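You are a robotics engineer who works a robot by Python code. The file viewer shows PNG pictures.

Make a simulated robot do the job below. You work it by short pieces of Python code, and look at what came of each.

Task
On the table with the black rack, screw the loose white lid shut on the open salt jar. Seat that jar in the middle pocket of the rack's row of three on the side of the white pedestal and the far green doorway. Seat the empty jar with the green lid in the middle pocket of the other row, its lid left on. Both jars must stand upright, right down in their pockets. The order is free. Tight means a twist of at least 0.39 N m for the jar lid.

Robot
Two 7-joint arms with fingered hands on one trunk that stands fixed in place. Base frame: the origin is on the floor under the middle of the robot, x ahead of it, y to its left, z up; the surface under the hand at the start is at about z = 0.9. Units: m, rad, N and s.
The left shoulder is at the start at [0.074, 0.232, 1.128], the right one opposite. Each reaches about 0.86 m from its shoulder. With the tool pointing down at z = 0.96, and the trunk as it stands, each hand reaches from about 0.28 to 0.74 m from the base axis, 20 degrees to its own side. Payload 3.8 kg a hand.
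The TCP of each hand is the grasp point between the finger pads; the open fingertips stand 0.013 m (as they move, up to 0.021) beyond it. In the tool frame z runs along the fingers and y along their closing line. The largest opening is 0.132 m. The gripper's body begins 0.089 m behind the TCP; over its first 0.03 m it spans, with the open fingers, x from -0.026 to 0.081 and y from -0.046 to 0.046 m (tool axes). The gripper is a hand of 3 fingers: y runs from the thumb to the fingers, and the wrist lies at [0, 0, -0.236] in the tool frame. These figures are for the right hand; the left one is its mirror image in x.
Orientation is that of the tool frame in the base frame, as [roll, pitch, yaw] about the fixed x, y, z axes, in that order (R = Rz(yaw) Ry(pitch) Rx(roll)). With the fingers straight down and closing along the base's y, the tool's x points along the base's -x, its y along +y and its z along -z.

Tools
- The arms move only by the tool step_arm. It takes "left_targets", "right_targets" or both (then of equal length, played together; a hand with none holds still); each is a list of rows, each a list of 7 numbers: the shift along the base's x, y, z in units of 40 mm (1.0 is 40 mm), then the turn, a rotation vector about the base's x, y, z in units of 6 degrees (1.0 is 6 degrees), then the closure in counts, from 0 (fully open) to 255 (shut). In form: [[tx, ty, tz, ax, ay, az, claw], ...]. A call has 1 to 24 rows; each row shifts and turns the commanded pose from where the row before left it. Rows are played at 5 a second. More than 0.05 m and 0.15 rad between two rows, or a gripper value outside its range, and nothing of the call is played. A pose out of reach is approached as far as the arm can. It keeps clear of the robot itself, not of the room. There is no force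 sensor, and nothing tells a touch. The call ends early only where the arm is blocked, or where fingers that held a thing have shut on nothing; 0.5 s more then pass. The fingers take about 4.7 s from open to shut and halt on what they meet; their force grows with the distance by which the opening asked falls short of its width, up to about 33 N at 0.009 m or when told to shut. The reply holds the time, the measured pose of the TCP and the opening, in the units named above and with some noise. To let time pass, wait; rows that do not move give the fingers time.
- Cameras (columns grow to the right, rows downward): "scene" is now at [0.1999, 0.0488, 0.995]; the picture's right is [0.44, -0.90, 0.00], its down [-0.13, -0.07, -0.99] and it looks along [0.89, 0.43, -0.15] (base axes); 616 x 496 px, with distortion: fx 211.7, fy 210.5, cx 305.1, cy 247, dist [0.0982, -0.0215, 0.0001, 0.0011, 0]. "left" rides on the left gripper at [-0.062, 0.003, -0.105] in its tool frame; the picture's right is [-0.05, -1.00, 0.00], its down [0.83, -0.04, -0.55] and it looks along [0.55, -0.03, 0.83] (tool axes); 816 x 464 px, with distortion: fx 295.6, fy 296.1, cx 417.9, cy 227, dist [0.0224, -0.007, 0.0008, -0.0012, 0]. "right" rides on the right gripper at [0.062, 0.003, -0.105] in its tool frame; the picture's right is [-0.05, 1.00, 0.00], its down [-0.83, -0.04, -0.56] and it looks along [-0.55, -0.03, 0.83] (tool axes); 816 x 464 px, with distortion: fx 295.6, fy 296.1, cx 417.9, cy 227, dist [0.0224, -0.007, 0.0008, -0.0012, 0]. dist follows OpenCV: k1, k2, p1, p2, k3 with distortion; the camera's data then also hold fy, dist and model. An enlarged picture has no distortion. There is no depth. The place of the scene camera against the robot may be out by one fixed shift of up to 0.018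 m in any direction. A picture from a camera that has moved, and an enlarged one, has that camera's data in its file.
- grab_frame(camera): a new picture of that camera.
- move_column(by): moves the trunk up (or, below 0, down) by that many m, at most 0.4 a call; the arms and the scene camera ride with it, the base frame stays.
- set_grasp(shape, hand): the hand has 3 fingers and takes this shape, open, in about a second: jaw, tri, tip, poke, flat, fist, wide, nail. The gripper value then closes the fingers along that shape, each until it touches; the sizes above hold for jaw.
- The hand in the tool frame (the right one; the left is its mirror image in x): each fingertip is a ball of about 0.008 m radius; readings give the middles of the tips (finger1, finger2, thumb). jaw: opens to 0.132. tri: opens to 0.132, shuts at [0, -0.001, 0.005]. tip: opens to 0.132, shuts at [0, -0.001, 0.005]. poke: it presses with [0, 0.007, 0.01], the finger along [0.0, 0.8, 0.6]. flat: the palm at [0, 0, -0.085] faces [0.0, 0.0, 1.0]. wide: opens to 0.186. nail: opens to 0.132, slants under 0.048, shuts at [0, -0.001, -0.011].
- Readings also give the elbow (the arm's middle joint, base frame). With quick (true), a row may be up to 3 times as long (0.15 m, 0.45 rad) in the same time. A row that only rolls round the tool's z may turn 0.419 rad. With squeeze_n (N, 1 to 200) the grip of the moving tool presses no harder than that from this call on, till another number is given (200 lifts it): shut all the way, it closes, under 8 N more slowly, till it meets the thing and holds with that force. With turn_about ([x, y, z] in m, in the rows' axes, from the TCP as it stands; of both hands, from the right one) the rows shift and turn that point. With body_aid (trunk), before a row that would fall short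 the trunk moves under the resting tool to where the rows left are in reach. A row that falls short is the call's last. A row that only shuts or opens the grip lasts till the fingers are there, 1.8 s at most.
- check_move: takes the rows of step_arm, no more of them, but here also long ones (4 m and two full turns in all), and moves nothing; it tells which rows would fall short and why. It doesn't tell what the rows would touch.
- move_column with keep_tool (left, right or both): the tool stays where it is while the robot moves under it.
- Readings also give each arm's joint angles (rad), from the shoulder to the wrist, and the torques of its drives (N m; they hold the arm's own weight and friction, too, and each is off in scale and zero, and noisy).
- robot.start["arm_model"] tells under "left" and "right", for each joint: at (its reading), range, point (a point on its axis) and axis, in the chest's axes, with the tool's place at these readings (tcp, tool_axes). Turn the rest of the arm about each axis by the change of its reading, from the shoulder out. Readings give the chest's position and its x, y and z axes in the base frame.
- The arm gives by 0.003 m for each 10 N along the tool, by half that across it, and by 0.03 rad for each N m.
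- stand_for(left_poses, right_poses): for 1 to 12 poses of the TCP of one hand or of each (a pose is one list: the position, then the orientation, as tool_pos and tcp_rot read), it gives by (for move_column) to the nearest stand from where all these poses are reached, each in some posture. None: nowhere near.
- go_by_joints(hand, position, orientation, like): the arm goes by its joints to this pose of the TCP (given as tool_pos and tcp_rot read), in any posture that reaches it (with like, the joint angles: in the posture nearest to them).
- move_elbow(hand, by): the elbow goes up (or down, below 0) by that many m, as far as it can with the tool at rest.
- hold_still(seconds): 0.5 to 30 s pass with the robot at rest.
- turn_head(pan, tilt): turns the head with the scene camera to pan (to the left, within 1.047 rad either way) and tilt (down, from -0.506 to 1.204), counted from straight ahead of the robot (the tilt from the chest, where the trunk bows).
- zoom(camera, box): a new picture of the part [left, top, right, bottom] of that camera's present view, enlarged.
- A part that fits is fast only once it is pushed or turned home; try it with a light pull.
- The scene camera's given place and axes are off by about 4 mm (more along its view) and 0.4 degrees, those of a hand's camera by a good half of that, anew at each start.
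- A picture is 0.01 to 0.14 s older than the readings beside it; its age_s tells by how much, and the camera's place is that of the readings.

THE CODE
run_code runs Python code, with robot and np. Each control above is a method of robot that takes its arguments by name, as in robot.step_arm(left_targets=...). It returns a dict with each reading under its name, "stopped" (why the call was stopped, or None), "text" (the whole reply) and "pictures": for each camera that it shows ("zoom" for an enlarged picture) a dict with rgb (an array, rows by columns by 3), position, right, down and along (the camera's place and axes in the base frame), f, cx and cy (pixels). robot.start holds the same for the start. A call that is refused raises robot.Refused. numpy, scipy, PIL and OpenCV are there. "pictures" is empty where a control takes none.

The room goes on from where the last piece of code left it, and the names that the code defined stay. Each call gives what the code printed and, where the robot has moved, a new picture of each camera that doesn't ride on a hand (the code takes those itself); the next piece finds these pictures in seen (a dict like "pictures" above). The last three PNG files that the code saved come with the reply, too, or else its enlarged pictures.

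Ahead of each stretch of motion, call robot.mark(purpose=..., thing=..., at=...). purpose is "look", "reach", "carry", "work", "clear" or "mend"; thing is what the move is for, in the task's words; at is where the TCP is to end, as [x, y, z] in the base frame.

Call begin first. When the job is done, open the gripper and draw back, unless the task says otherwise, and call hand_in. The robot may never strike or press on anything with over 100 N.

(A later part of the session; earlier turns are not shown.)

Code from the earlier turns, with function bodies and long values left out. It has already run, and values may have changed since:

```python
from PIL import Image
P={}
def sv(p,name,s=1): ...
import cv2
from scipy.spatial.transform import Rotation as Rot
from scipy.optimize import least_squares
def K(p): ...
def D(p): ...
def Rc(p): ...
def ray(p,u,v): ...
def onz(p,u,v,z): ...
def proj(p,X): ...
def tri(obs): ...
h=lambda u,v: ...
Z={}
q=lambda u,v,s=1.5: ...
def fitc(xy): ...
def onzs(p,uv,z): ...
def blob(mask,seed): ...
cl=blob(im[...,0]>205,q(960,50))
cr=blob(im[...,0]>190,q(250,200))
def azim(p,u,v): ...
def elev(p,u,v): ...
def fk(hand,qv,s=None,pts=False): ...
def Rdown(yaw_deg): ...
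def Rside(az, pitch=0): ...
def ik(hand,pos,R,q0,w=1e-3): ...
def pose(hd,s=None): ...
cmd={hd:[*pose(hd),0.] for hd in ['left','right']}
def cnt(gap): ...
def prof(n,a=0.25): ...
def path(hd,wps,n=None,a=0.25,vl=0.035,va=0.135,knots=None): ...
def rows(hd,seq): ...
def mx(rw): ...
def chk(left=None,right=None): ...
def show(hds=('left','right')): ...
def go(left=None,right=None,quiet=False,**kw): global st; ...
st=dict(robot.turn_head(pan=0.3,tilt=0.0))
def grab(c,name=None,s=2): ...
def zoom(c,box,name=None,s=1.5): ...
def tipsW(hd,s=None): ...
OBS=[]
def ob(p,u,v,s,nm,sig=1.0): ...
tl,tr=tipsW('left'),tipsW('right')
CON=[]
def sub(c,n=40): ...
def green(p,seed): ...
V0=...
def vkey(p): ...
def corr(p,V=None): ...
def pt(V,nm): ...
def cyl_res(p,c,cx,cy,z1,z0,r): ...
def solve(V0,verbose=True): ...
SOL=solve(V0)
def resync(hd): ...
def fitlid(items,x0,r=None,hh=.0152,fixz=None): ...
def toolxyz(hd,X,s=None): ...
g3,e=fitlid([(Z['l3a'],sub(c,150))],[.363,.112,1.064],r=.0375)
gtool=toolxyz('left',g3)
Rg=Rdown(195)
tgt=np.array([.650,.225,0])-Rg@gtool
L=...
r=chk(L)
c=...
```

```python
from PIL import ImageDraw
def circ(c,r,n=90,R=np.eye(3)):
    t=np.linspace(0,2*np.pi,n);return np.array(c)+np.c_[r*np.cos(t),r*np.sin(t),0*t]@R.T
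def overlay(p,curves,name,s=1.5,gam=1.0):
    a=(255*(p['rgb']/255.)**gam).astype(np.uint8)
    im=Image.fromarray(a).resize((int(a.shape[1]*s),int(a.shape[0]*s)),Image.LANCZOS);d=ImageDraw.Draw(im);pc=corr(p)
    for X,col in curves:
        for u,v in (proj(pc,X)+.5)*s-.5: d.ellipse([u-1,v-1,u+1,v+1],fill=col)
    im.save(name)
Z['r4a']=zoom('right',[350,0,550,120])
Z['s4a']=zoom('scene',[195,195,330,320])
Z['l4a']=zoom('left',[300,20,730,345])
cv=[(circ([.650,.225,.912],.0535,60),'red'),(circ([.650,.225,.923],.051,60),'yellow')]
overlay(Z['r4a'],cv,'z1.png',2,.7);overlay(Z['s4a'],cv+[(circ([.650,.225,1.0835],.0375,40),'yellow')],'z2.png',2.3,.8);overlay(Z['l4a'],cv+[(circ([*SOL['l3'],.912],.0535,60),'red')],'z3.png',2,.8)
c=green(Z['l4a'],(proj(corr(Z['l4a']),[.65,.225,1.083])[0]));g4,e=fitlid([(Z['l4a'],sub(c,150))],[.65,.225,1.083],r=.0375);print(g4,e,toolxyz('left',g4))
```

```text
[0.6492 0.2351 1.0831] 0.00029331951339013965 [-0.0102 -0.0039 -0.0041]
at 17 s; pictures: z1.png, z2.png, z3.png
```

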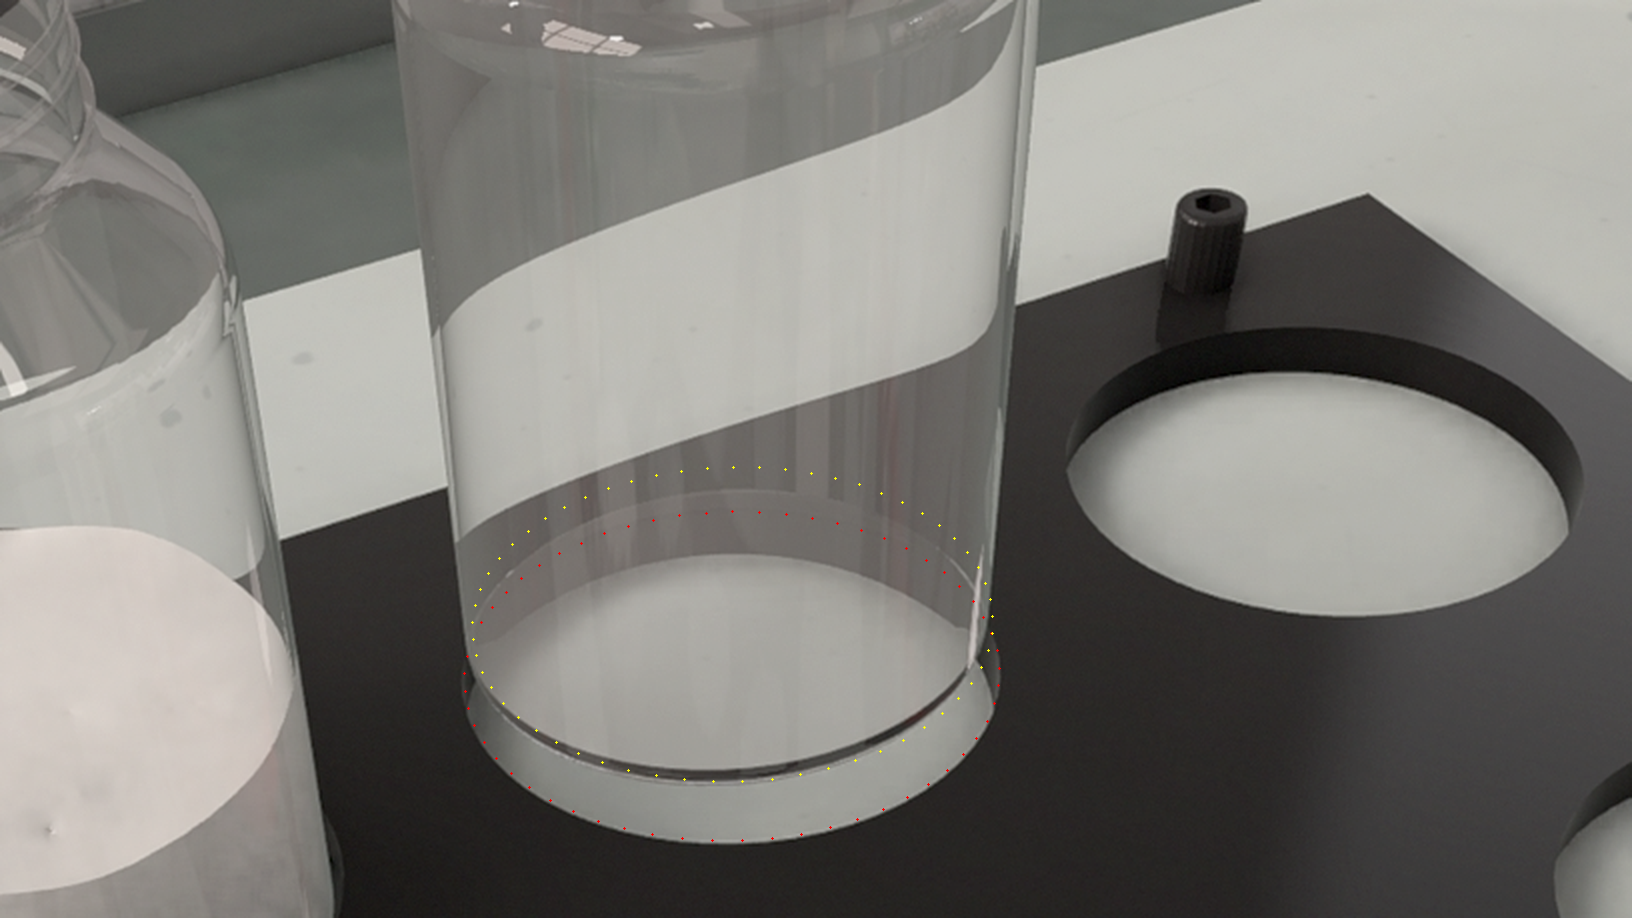

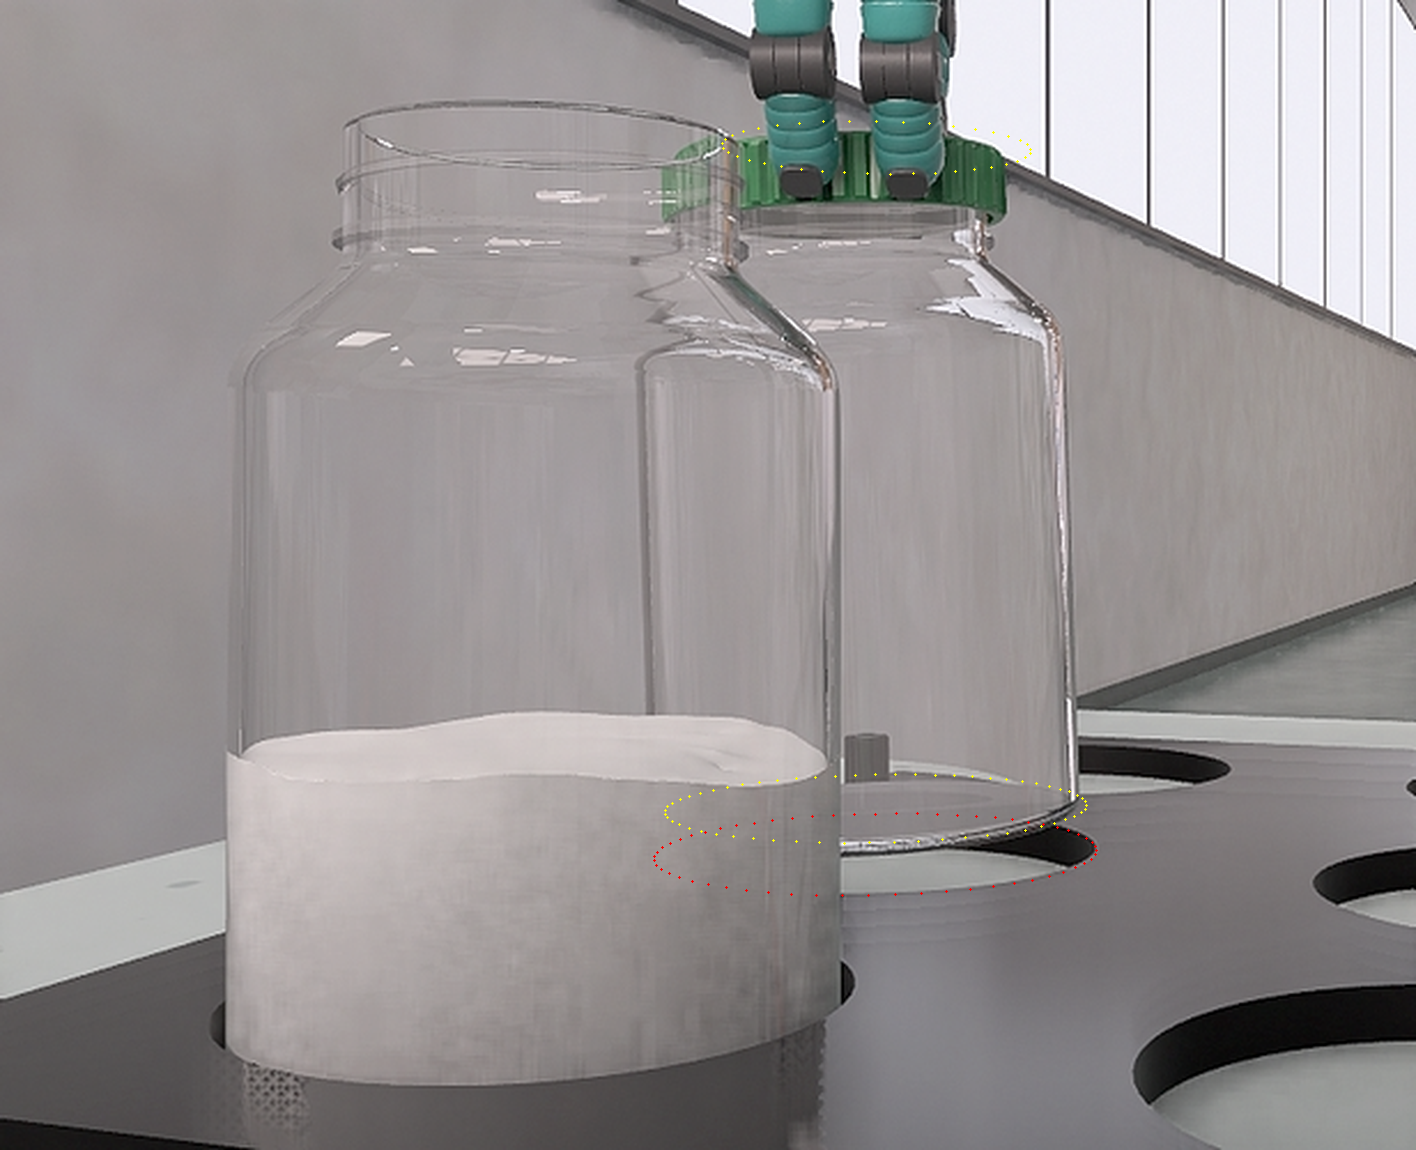

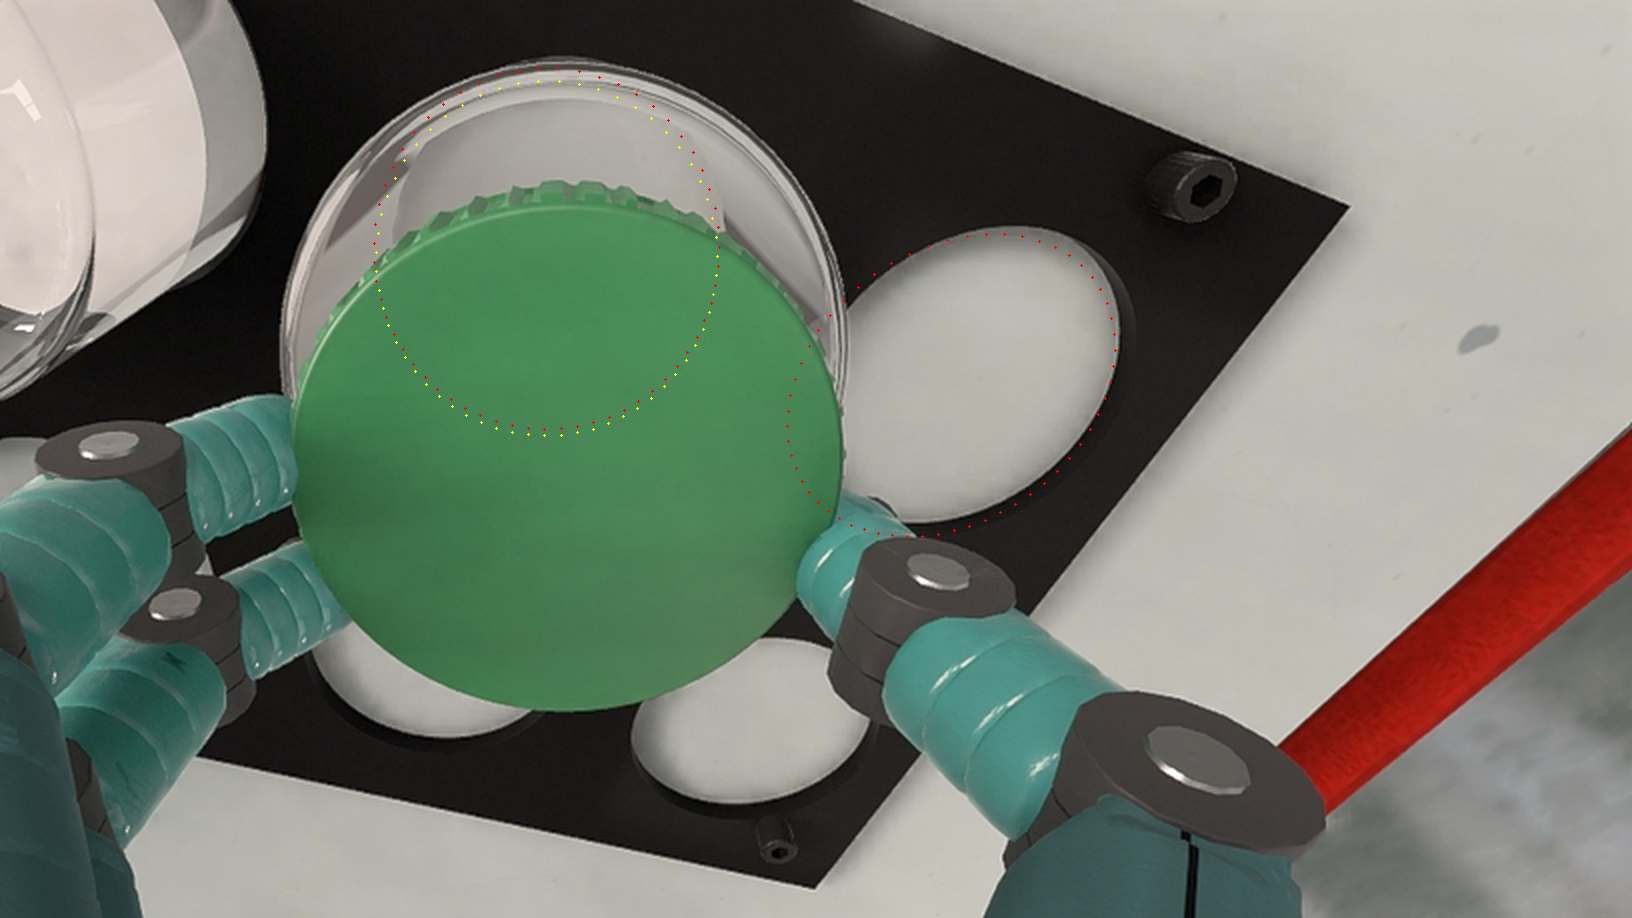

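```python
def raydist(p,uv,a,b):
    o,d=ray(corr(p),*uv);n=np.cross(d,b-a);return abs((o-a)@n)/np.linalg.norm(n)
def fitaxis(body,lid,z0,z1,x0,r=None):
    def f(v):
        a=np.r_[v[:2],z0];b=np.r_[v[2:4],z1]
        return [raydist(p,uv,a,b)-(r or v[4]) for p,uv in body]+[raydist(p,uv,a,b)-rr for p,uv,rr in lid]
    o=least_squares(f,[*x0,*x0,.051],x_scale=.001);return o.x,np.round(o.fun*1e3,2)
body=[(Z['r4a'],q(u,v,2)) for u,v in [(420,248),(447,488),(464,630),(1035,66),(1016,303),(992,590)]]+[(Z['s4a'],q(u,v,2.3)) for u,v in [(1064,360),(1078,700),(1081,785)]]
lid=[(Z['s4a'],q(u,v,2.3),.038) for u,v in [(1007,190)]]
print(fitaxis(body,lid,.921,1.083,[.65,.225]))
sb=[(Z['s4a'],q(u,v,2.3)) for u,v in [(227,770),(226,1020),(841,420),(842,980)]]+[(Z['r2a'],q(u,v,2)) for u,v in [(216,170),(258,268),(296,365),(493,188),(513,320)]]
print('salt',fitaxis(sb,[],.902,1.062,[.507,.225]))
p=zoom('left',[300,20,730,345]);c=green(p,(proj(corr(p),[.65,.235,1.083])[0]));print(fitlid([(p,sub(c,150))],[.65,.235,1.083],r=.0375), robot.grab_frame(camera='left').get('time'))
```

```text
(array([0.6494, 0.2264, 0.6463, 0.2312, 0.0513]), array([-0.1 ,  0.16,  0.13, -0.13,  0.1 ,  0.26, -0.48,  0.03,  0.03,
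        0.36]))
salt (array([0.5069, 0.2256, 0.5075, 0.226 , 0.0513]), array([-0.03,  0.07, -0.01,  0.06,  0.26, -0.46,  0.16,  0.01, -0.04]))
(array([0.6492, 0.2351, 1.0831]), np.float64(0.00029197093583302816)) None
at 17 s; pictures: 054_zoom.png
```

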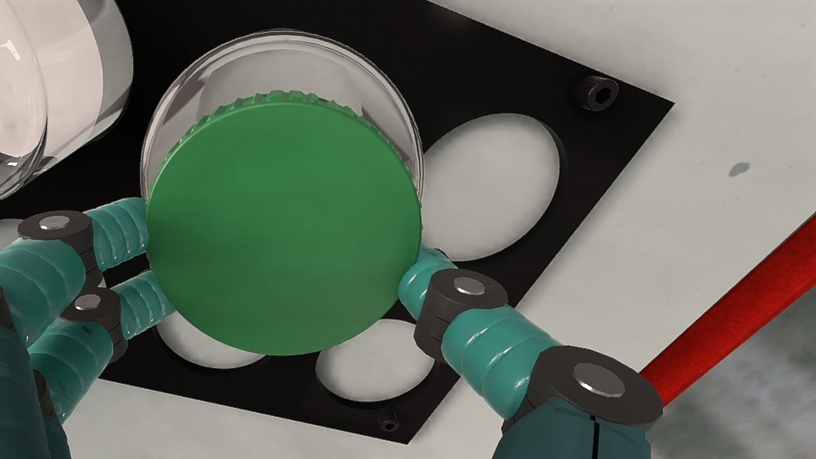

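```python
def moved(hd,a,b,a2):
    d=(b-a)/np.linalg.norm(b-a);Q=Rot.from_rotvec(np.cross(d,[0,0,1])).as_matrix()
    return np.array(a2)+Q@(cmd[hd][0]-a),Q@cmd[hd][1]
p2,R2=moved('left',np.array([.6496,.2265,.921]),np.array([.6478,.2328,1.083]),[.650,.225,.9145])
print(p2)
go(path('left',[(p2,R2,255)],n=4))
Z['r5a']=zoom('right',[350,0,550,120])
Z['s5a']=zoom('scene',[195,195,330,320])
Z['l5a']=zoom('left',[300,20,730,345])
cv=[(circ([.650,.225,.912],.0535,60),'red'),(circ([.650,.225,1.03],.0513,60),'yellow')]
overlay(Z['r5a'],cv,'z1.png',2,.7);overlay(Z['s5a'],cv,'z2.png',2.3,.8)
c=green(Z['l5a'],(proj(corr(Z['l5a']),[.65,.225,1.077])[0]));g4,e=fitlid([(Z['l5a'],sub(c,150))],[.65,.225,1.077],r=.0375);print(g4,e,toolxyz('left',g4))
```

```text
[0.6511 0.2157 1.0723]
left pos [0.6511 0.2163 1.0716] err mm [ 0.   0.6 -0.7] rot err deg [0.14 0.03 0.06] gap 0.0641
  q [2.299, 0.766, -1.644, 0.654, -1.213, 1.791, 0.632] tau [20.39, 4.8, 3.31, -3.11, -0.09, 0.1, -0.06] elbow [0.3739, 0.2866, 1.2372]
  tips [[-0.0122, 0.0392, 0.0044], [0.012, 0.0347, 0.0052], [-0.0005, -0.0432, 0.0038]]
t 18.4 chest [0.0324, 0.0009, 1.1068] stopped None
[0.6521 0.2277 1.0767] 0.0002019153417947145 [-0.0109 -0.0039 -0.0047]
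at 18 s; pictures: scene, z1.png, z2.png
```

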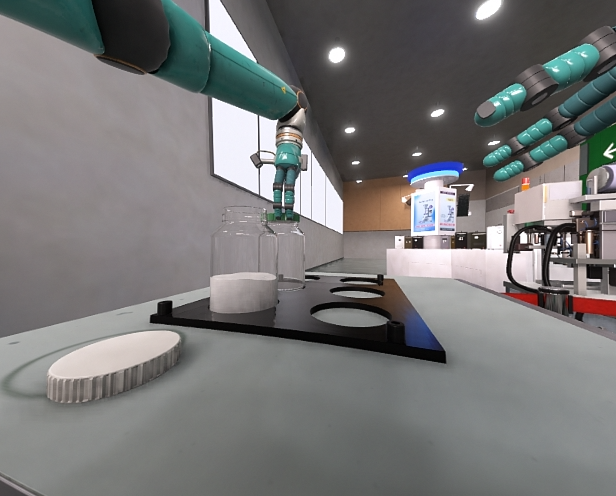

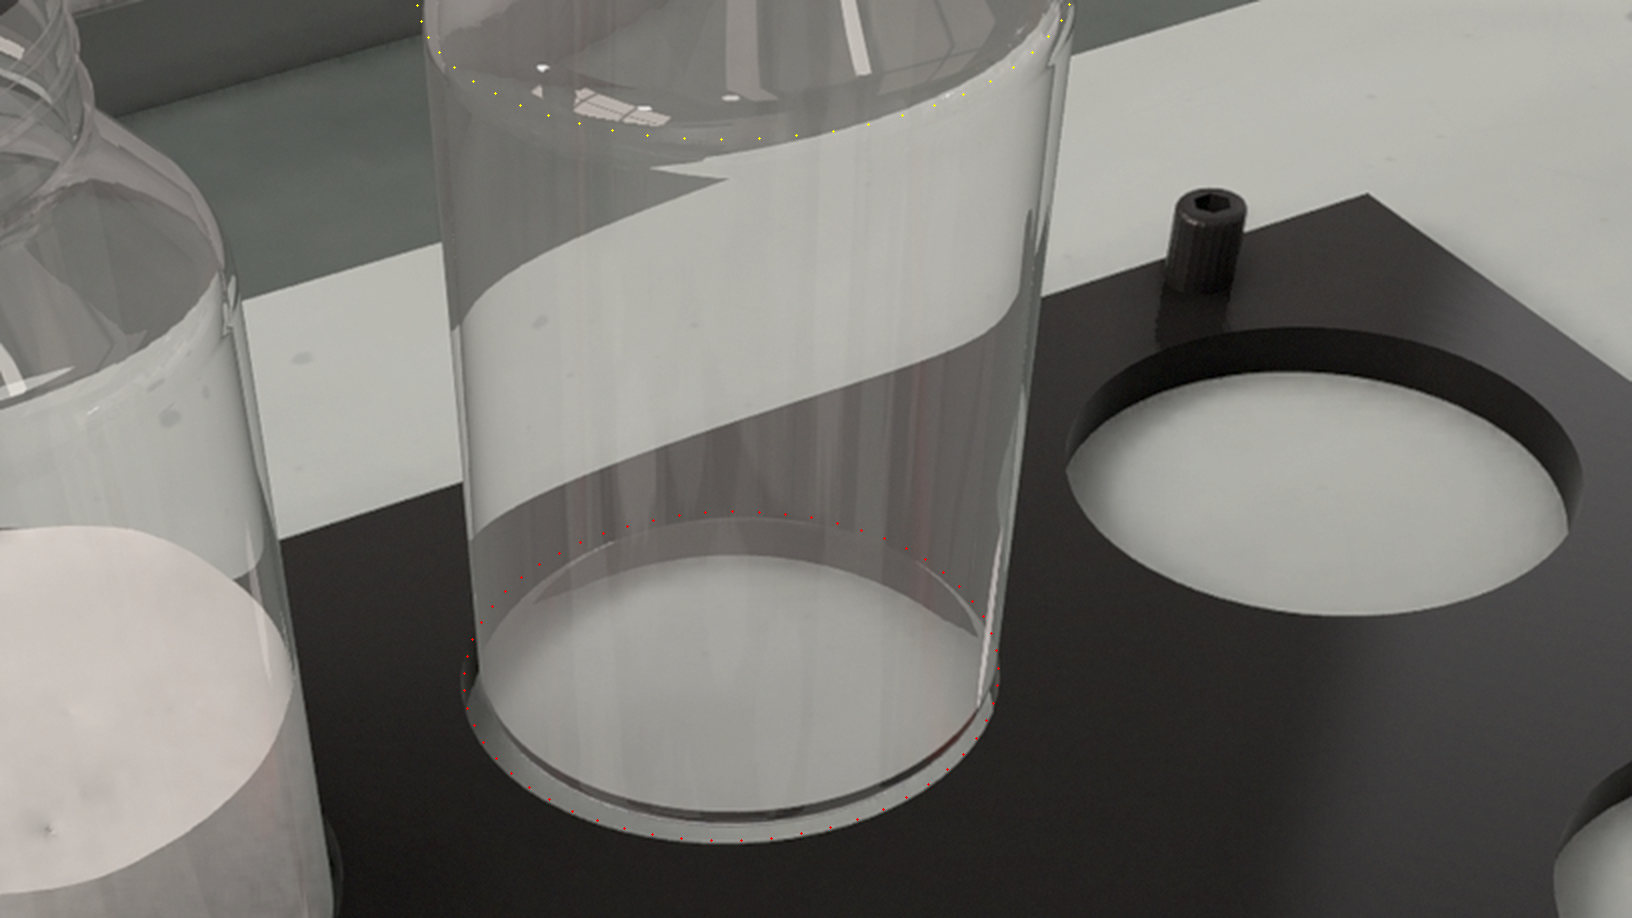

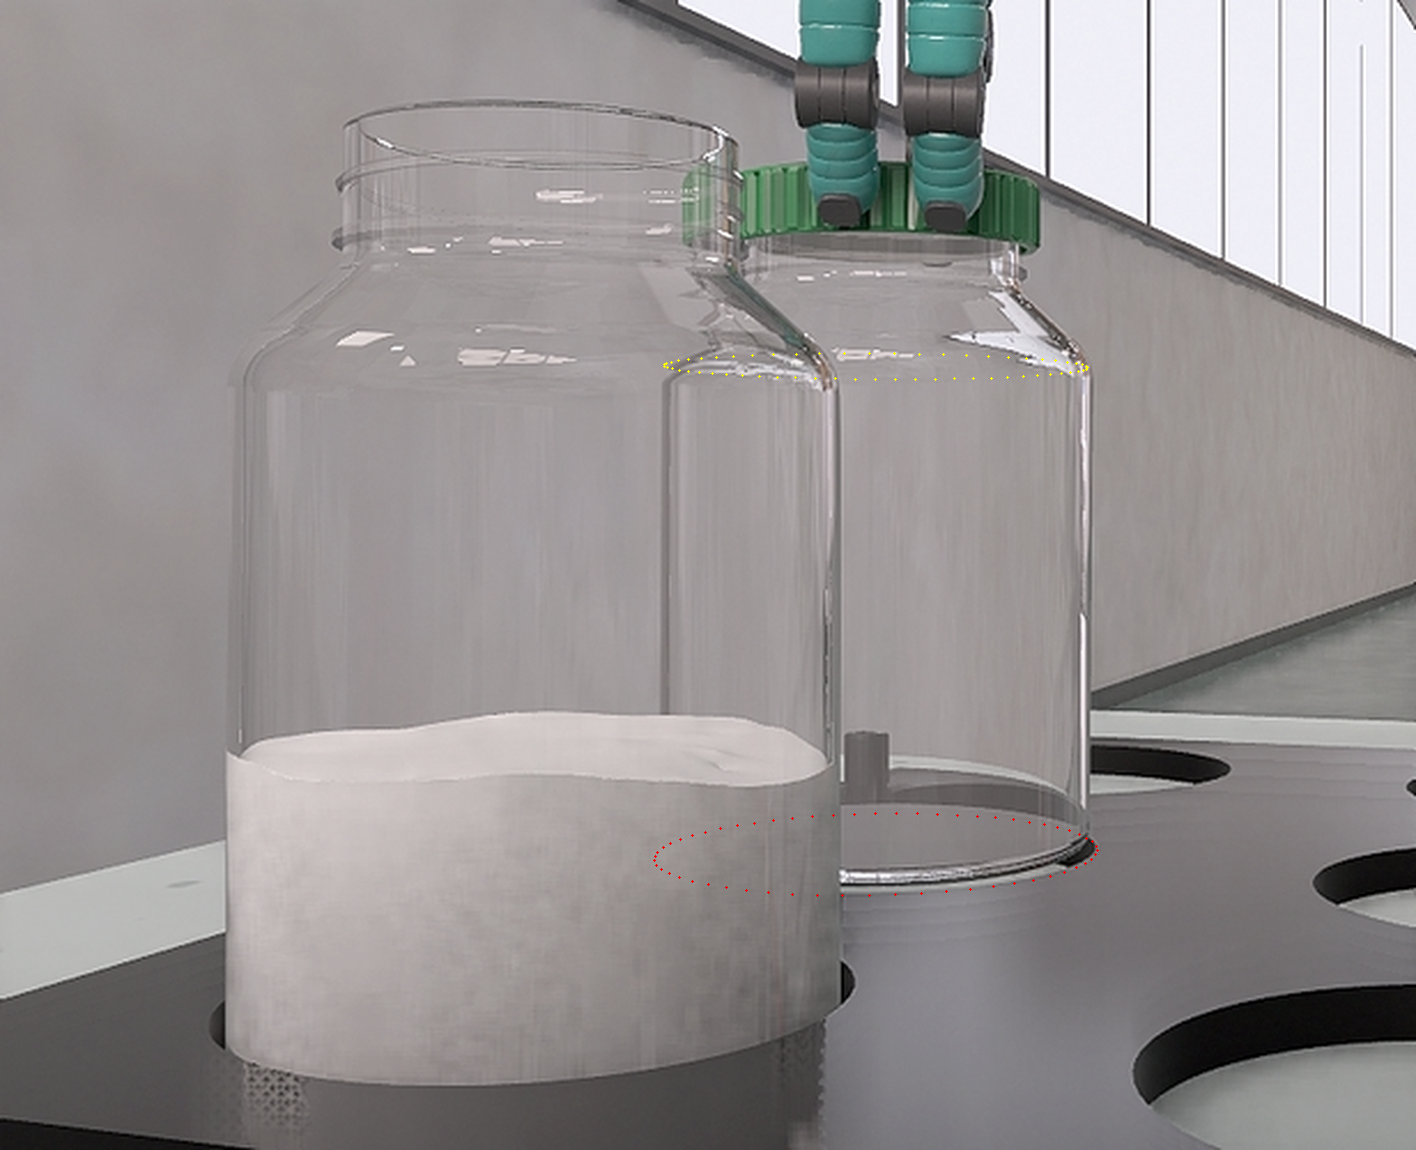

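```python
go(path('left',[(cmd['left'][0]+[-.0006,.0003,-.0128],None,255)],n=5))
Z['r6a']=zoom('right',[350,0,550,120])
Z['s6a']=zoom('scene',[195,195,330,320])
cv=[(circ([.650,.225,.912],.0535,60),'red'),(circ([.650,.225,1.0645],.0375,60),'yellow')]
overlay(Z['r6a'],cv,'z1.png',1.5,.7);overlay(Z['s6a'],cv,'z2.png',2.3,.8)
```

```text
left pos [0.6492 0.2176 1.0614] err mm [-1.3  1.6  1.9] rot err deg [0.09 0.02 0.12] gap 0.0639
  q [2.285, 0.792, -1.642, 0.71, -1.213, 1.766, 0.656] tau [18.38, 3.69, 3.28, -2.46, -0.01, 0.16, -0.08] elbow [0.3734, 0.2978, 1.2362]
  tips [[-0.0122, 0.0392, 0.0044], [0.012, 0.0347, 0.0052], [-0.0005, -0.0432, 0.0038]]
t 19.8 chest [0.0321, 0.0009, 1.1069] stopped None
at 20 s; pictures: scene, z1.png, z2.png
```

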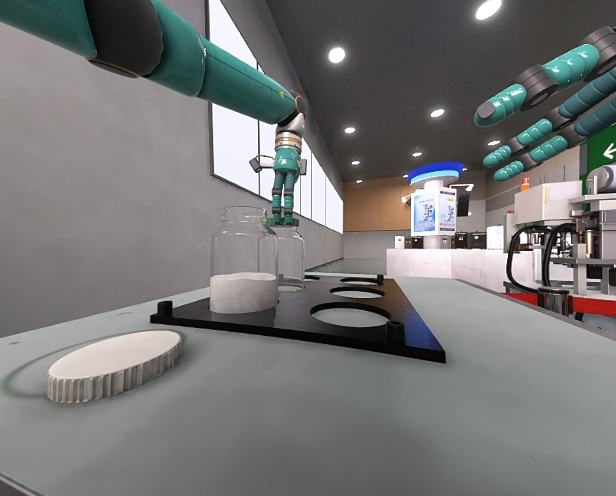

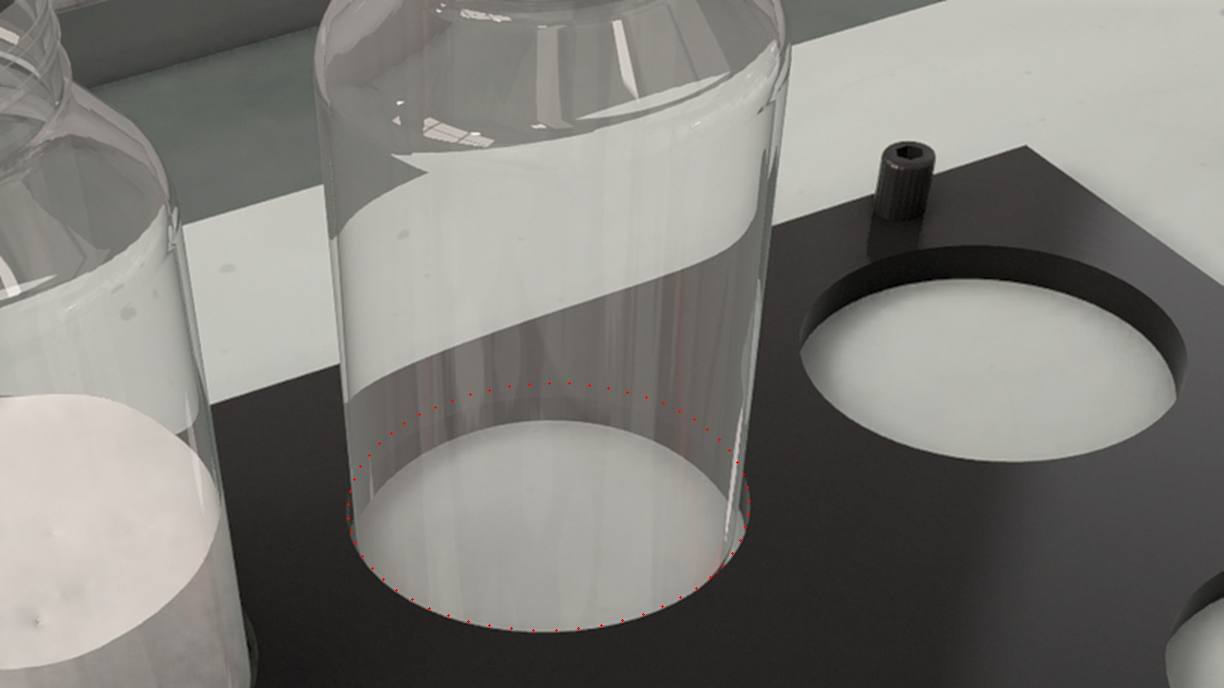

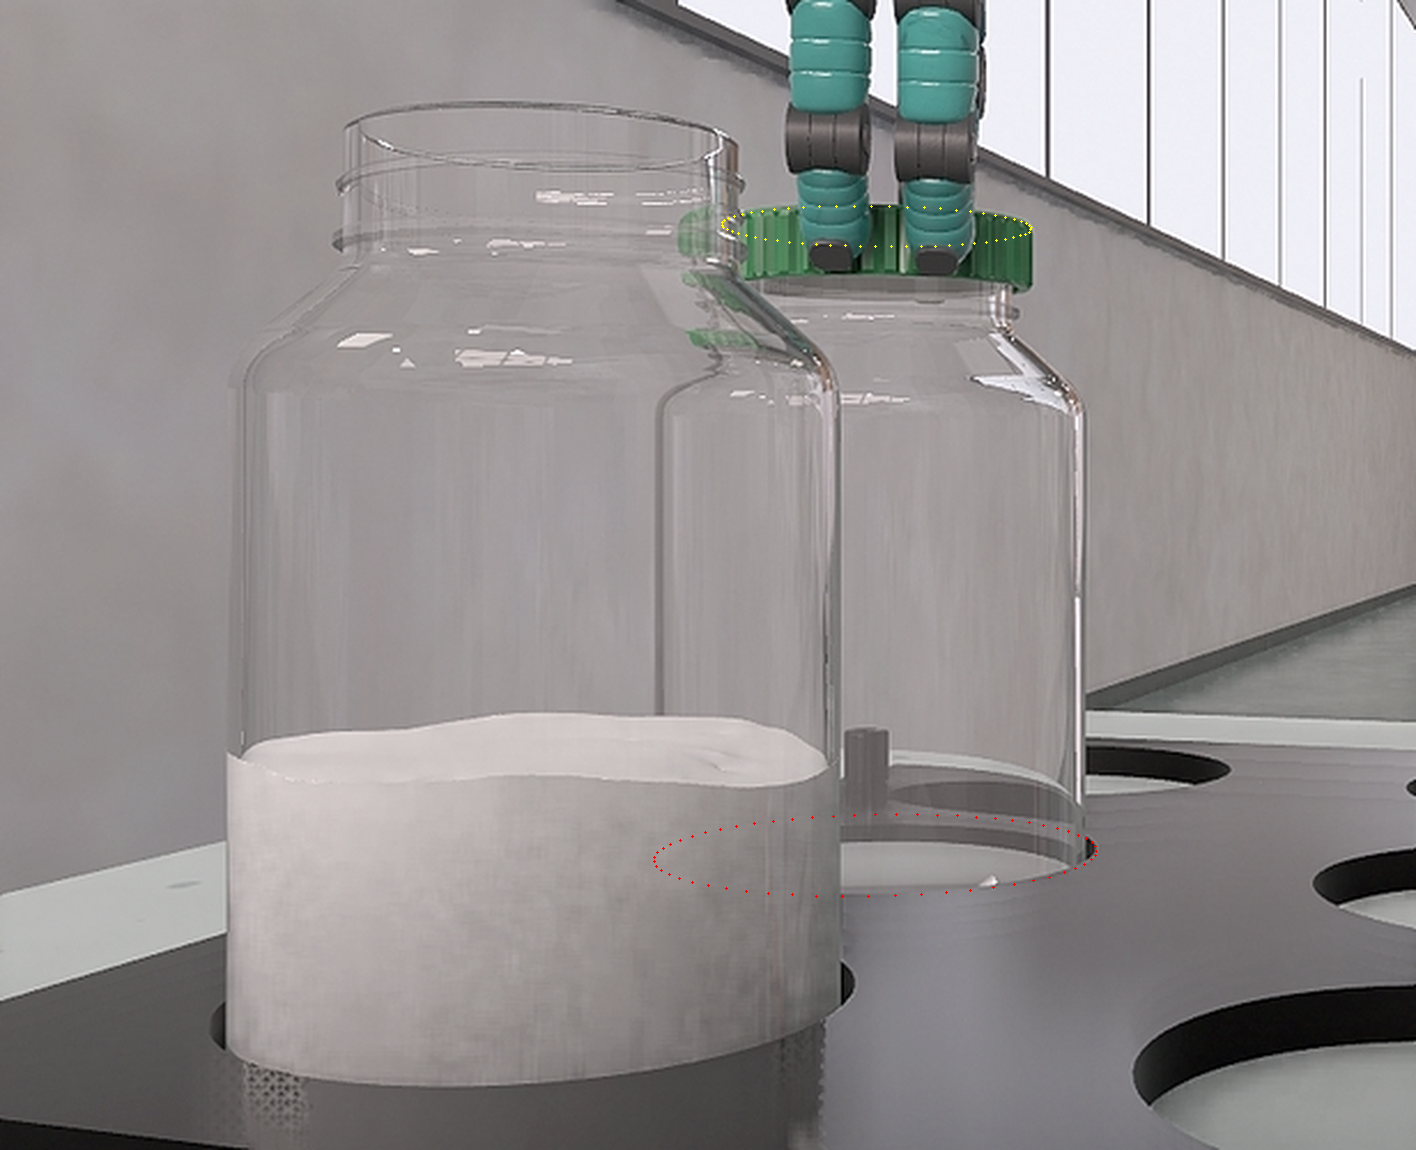

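```python
Z['l6s']=zoom('left',[0,0,330,190]); Z['r6w']=zoom('right',[180,115,290,195]); Z['s6w']=zoom('scene',[35,315,195,415])
robot.mark(purpose="clear",thing="empty jar with the green lid",at=[float(x) for x in cmd['left'][0]])
go([[cmd['left'][0],cmd['left'][1],cnt(.098)]],quiet=True)
print(st['left_finger_gap'])
L=path('left',[([.642,.218,1.098],Rdown(196)),([.52,.226,1.115],Rdown(222)),([.385,.229,1.09],Rdown(252)),([.342,.229,1.02],Rdown(262)),([.3386,.229,.96],Rdown(262))],n=20,knots=[0,.1,.36,.66,.86,1])
r=chk(L+[[np.array([.3386,.229,.916]),Rdown(262),cnt(.09)]])
if 'every row is in reach' in r['text']:
    robot.mark(purpose="reach",thing="loose white lid",at=[.3386,.229,.917])
    go(L)
    P['left7']=grab('left','left.png');P['right7']=grab('right','right.png')
    Z['s7w']=zoom('scene',[0,230,230,420],'z1.png',2)
```

```text
0.0962
left (21, np.float64(0.044), np.float64(0.1164))
every row is in reach
left fingertips at the last pose, as now bent (base frame): [[0.318, 0.175, 0.911], [0.342, 0.171, 0.911], [0.346, 0.287, 0.912]]
left pos [0.3387 0.2284 0.9589] err mm [ 0.1 -0.6 -1.1] rot err deg [0.14 0.33 0.04] gap 0.0962
  q [2.452, 1.592, -1.826, 2.424, -1.222, 1.358, 2.66] tau [8.21, -1.77, 4.13, -1.92, 0.02, -0.1, -0.01] elbow [0.2165, 0.4951, 1.2492]
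  tips [[-0.0122, 0.0569, 0.0044], [0.0118, 0.057, 0.0049], [-0.0001, -0.0574, 0.0044]]
t 25.7 chest [0.031, -0.0002, 1.1061] stopped None
at 26 s; pictures: scene, left.png, right.png, z1.png
```

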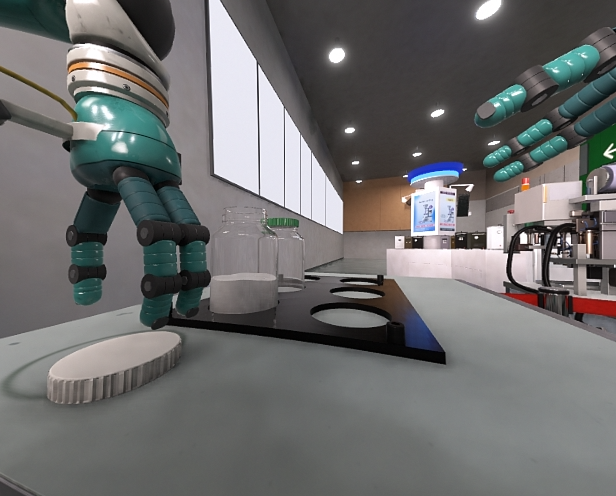

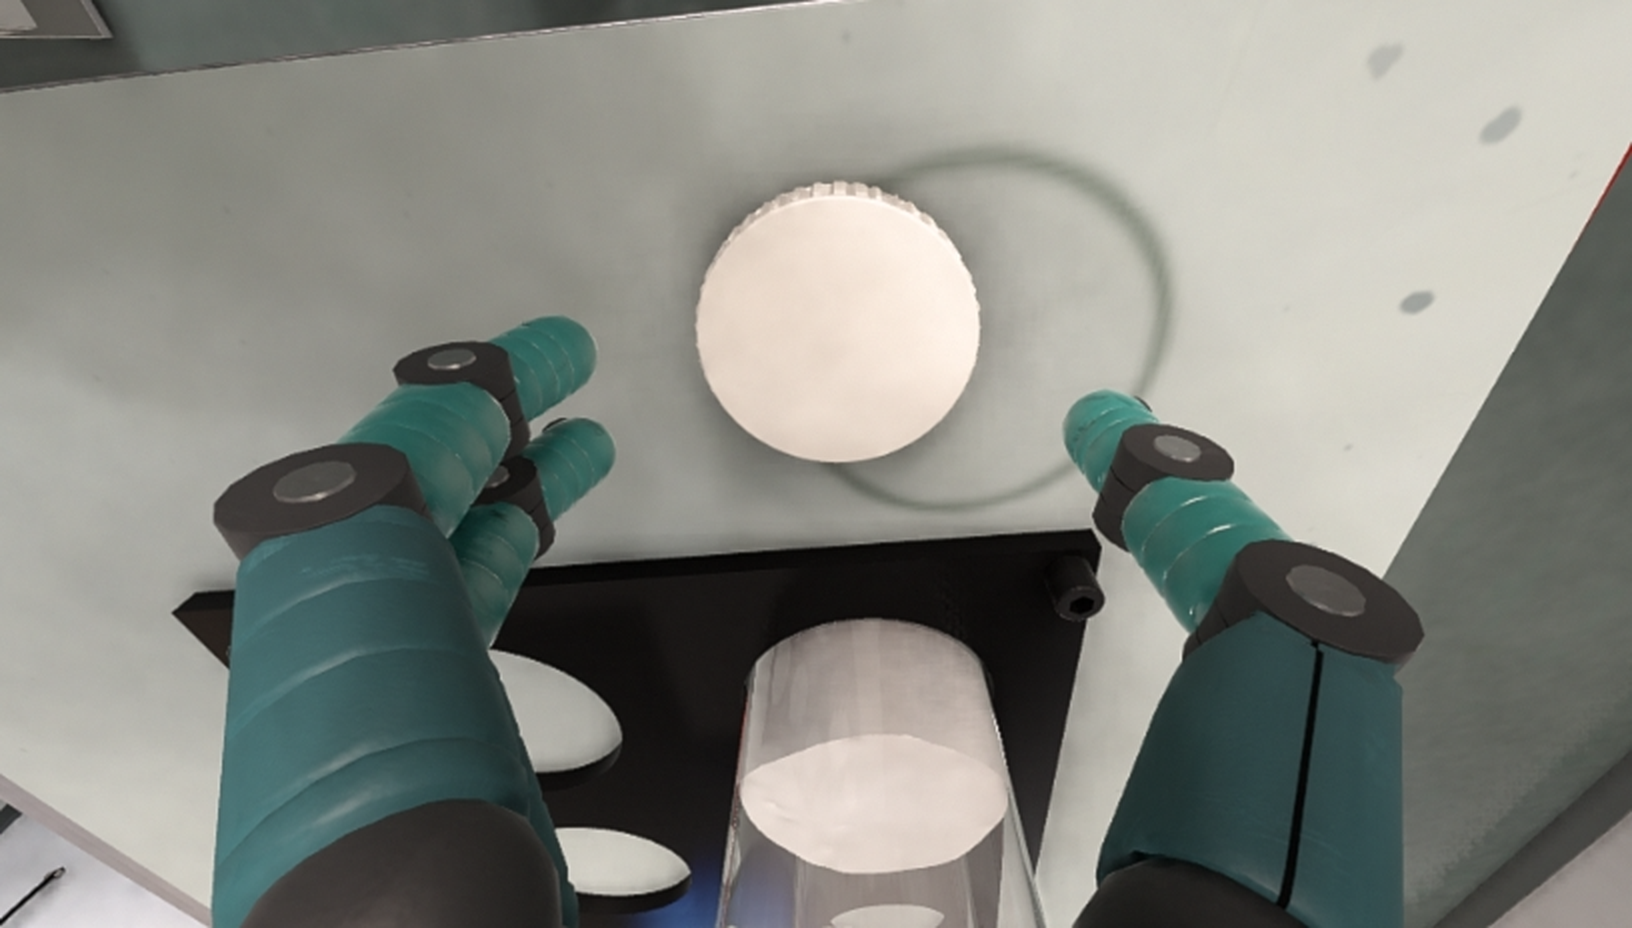

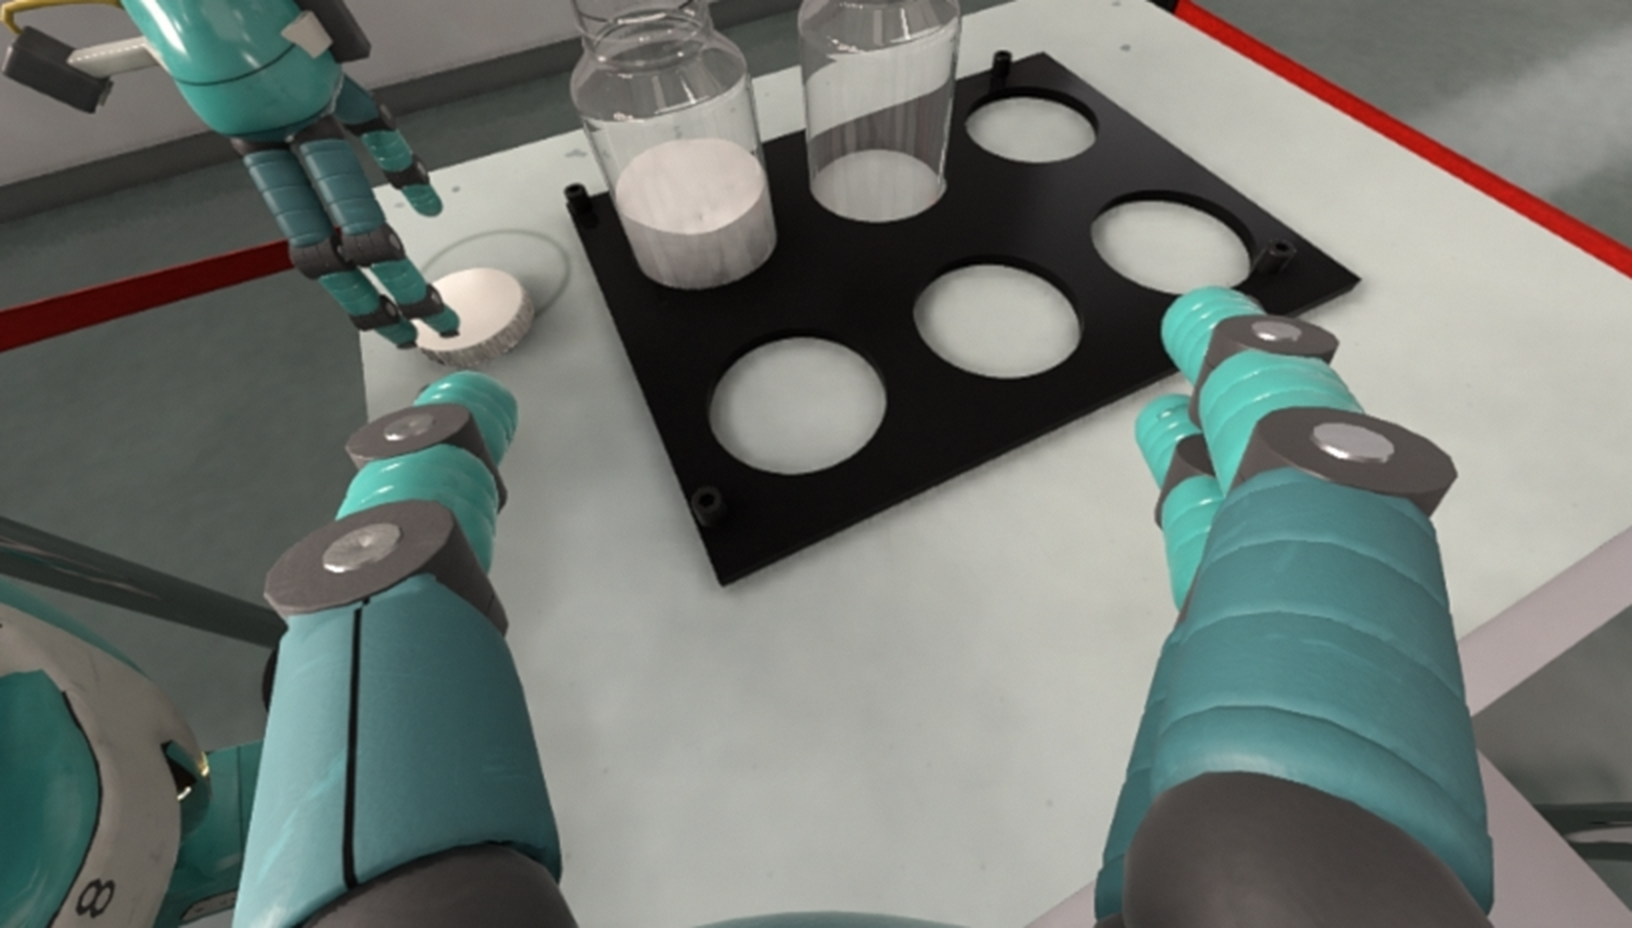

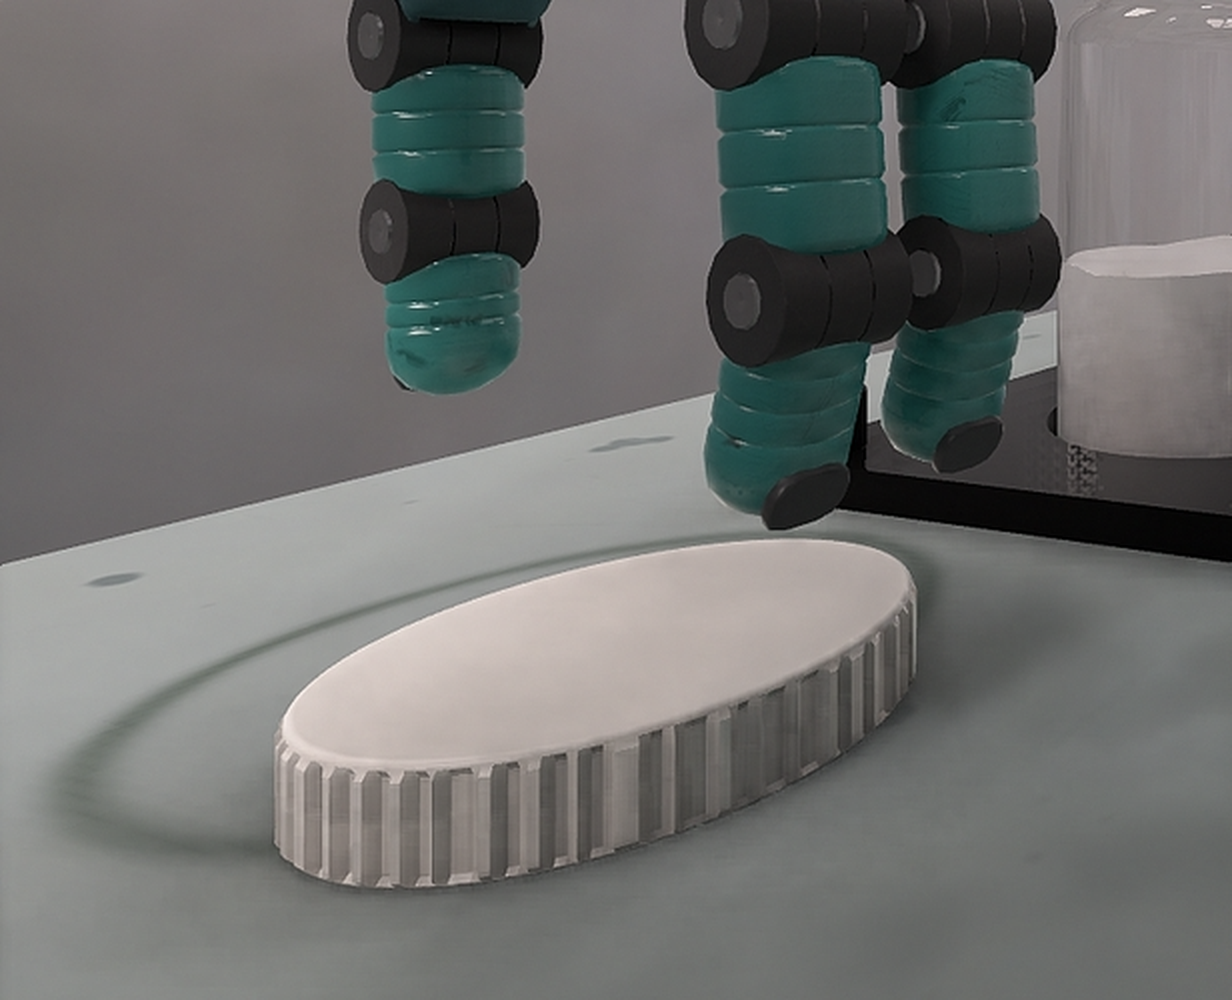

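```python
Z['l7a']=zoom('left',[230,70,610,260])
Z['l7b']=zoom('left',[480,0,816,330],'z2.png')
def ballring(p,X,r=.008,n=30):
    o=np.array(corr(p)['position']);d=(X-o)/np.linalg.norm(X-o);a=np.cross(d,[0.3,0.2,1]);a/=np.linalg.norm(a);b=np.cross(d,a);t=np.linspace(0,2*np.pi,n)
    return X+r*(np.outer(np.cos(t),a)+np.outer(np.sin(t),b))
im=Z['l7a']['rgb'].astype(int)
cw=blob(cv2.morphologyEx((im[...,0]-im[...,1]>4).astype(np.uint8),cv2.MORPH_OPEN,np.ones((3,3))),proj(corr(Z['l7a']),[.3386,.229,.918])[0])
w7,e=fitlid([(Z['l7a'],sub(cw,150))],[.3386,.229,.918],r=.0375);print(w7,e,toolxyz('left',w7))
w7b,e=fitlid([(Z['l7a'],sub(cw,150))],[.3386,.229,.918,.0375],fixz=.9178);print(w7b,e)
overlay(Z['l7a'],[(circ(w7,.0375),'red')]+[(ballring(Z['l7a'],X),'yellow') for X in tipsW('left')],'z1.png',2)
overlay(Z['s7w'],[(circ(w7,.0375),'red'),(circ(w7-[0,0,.0152],.0375),'red')]+[(ballring(Z['s7w'],X),'yellow') for X in tipsW('left')],'z3.png',2)
```

```text
[0.3396 0.2302 0.9198] 0.00014266166313466055 [ 0.0008 -0.0019  0.0391]
[0.3404 0.2302 0.9179 0.038 ] 0.0001499991077989135
at 26 s; pictures: z2.png, z1.png, z3.png
```

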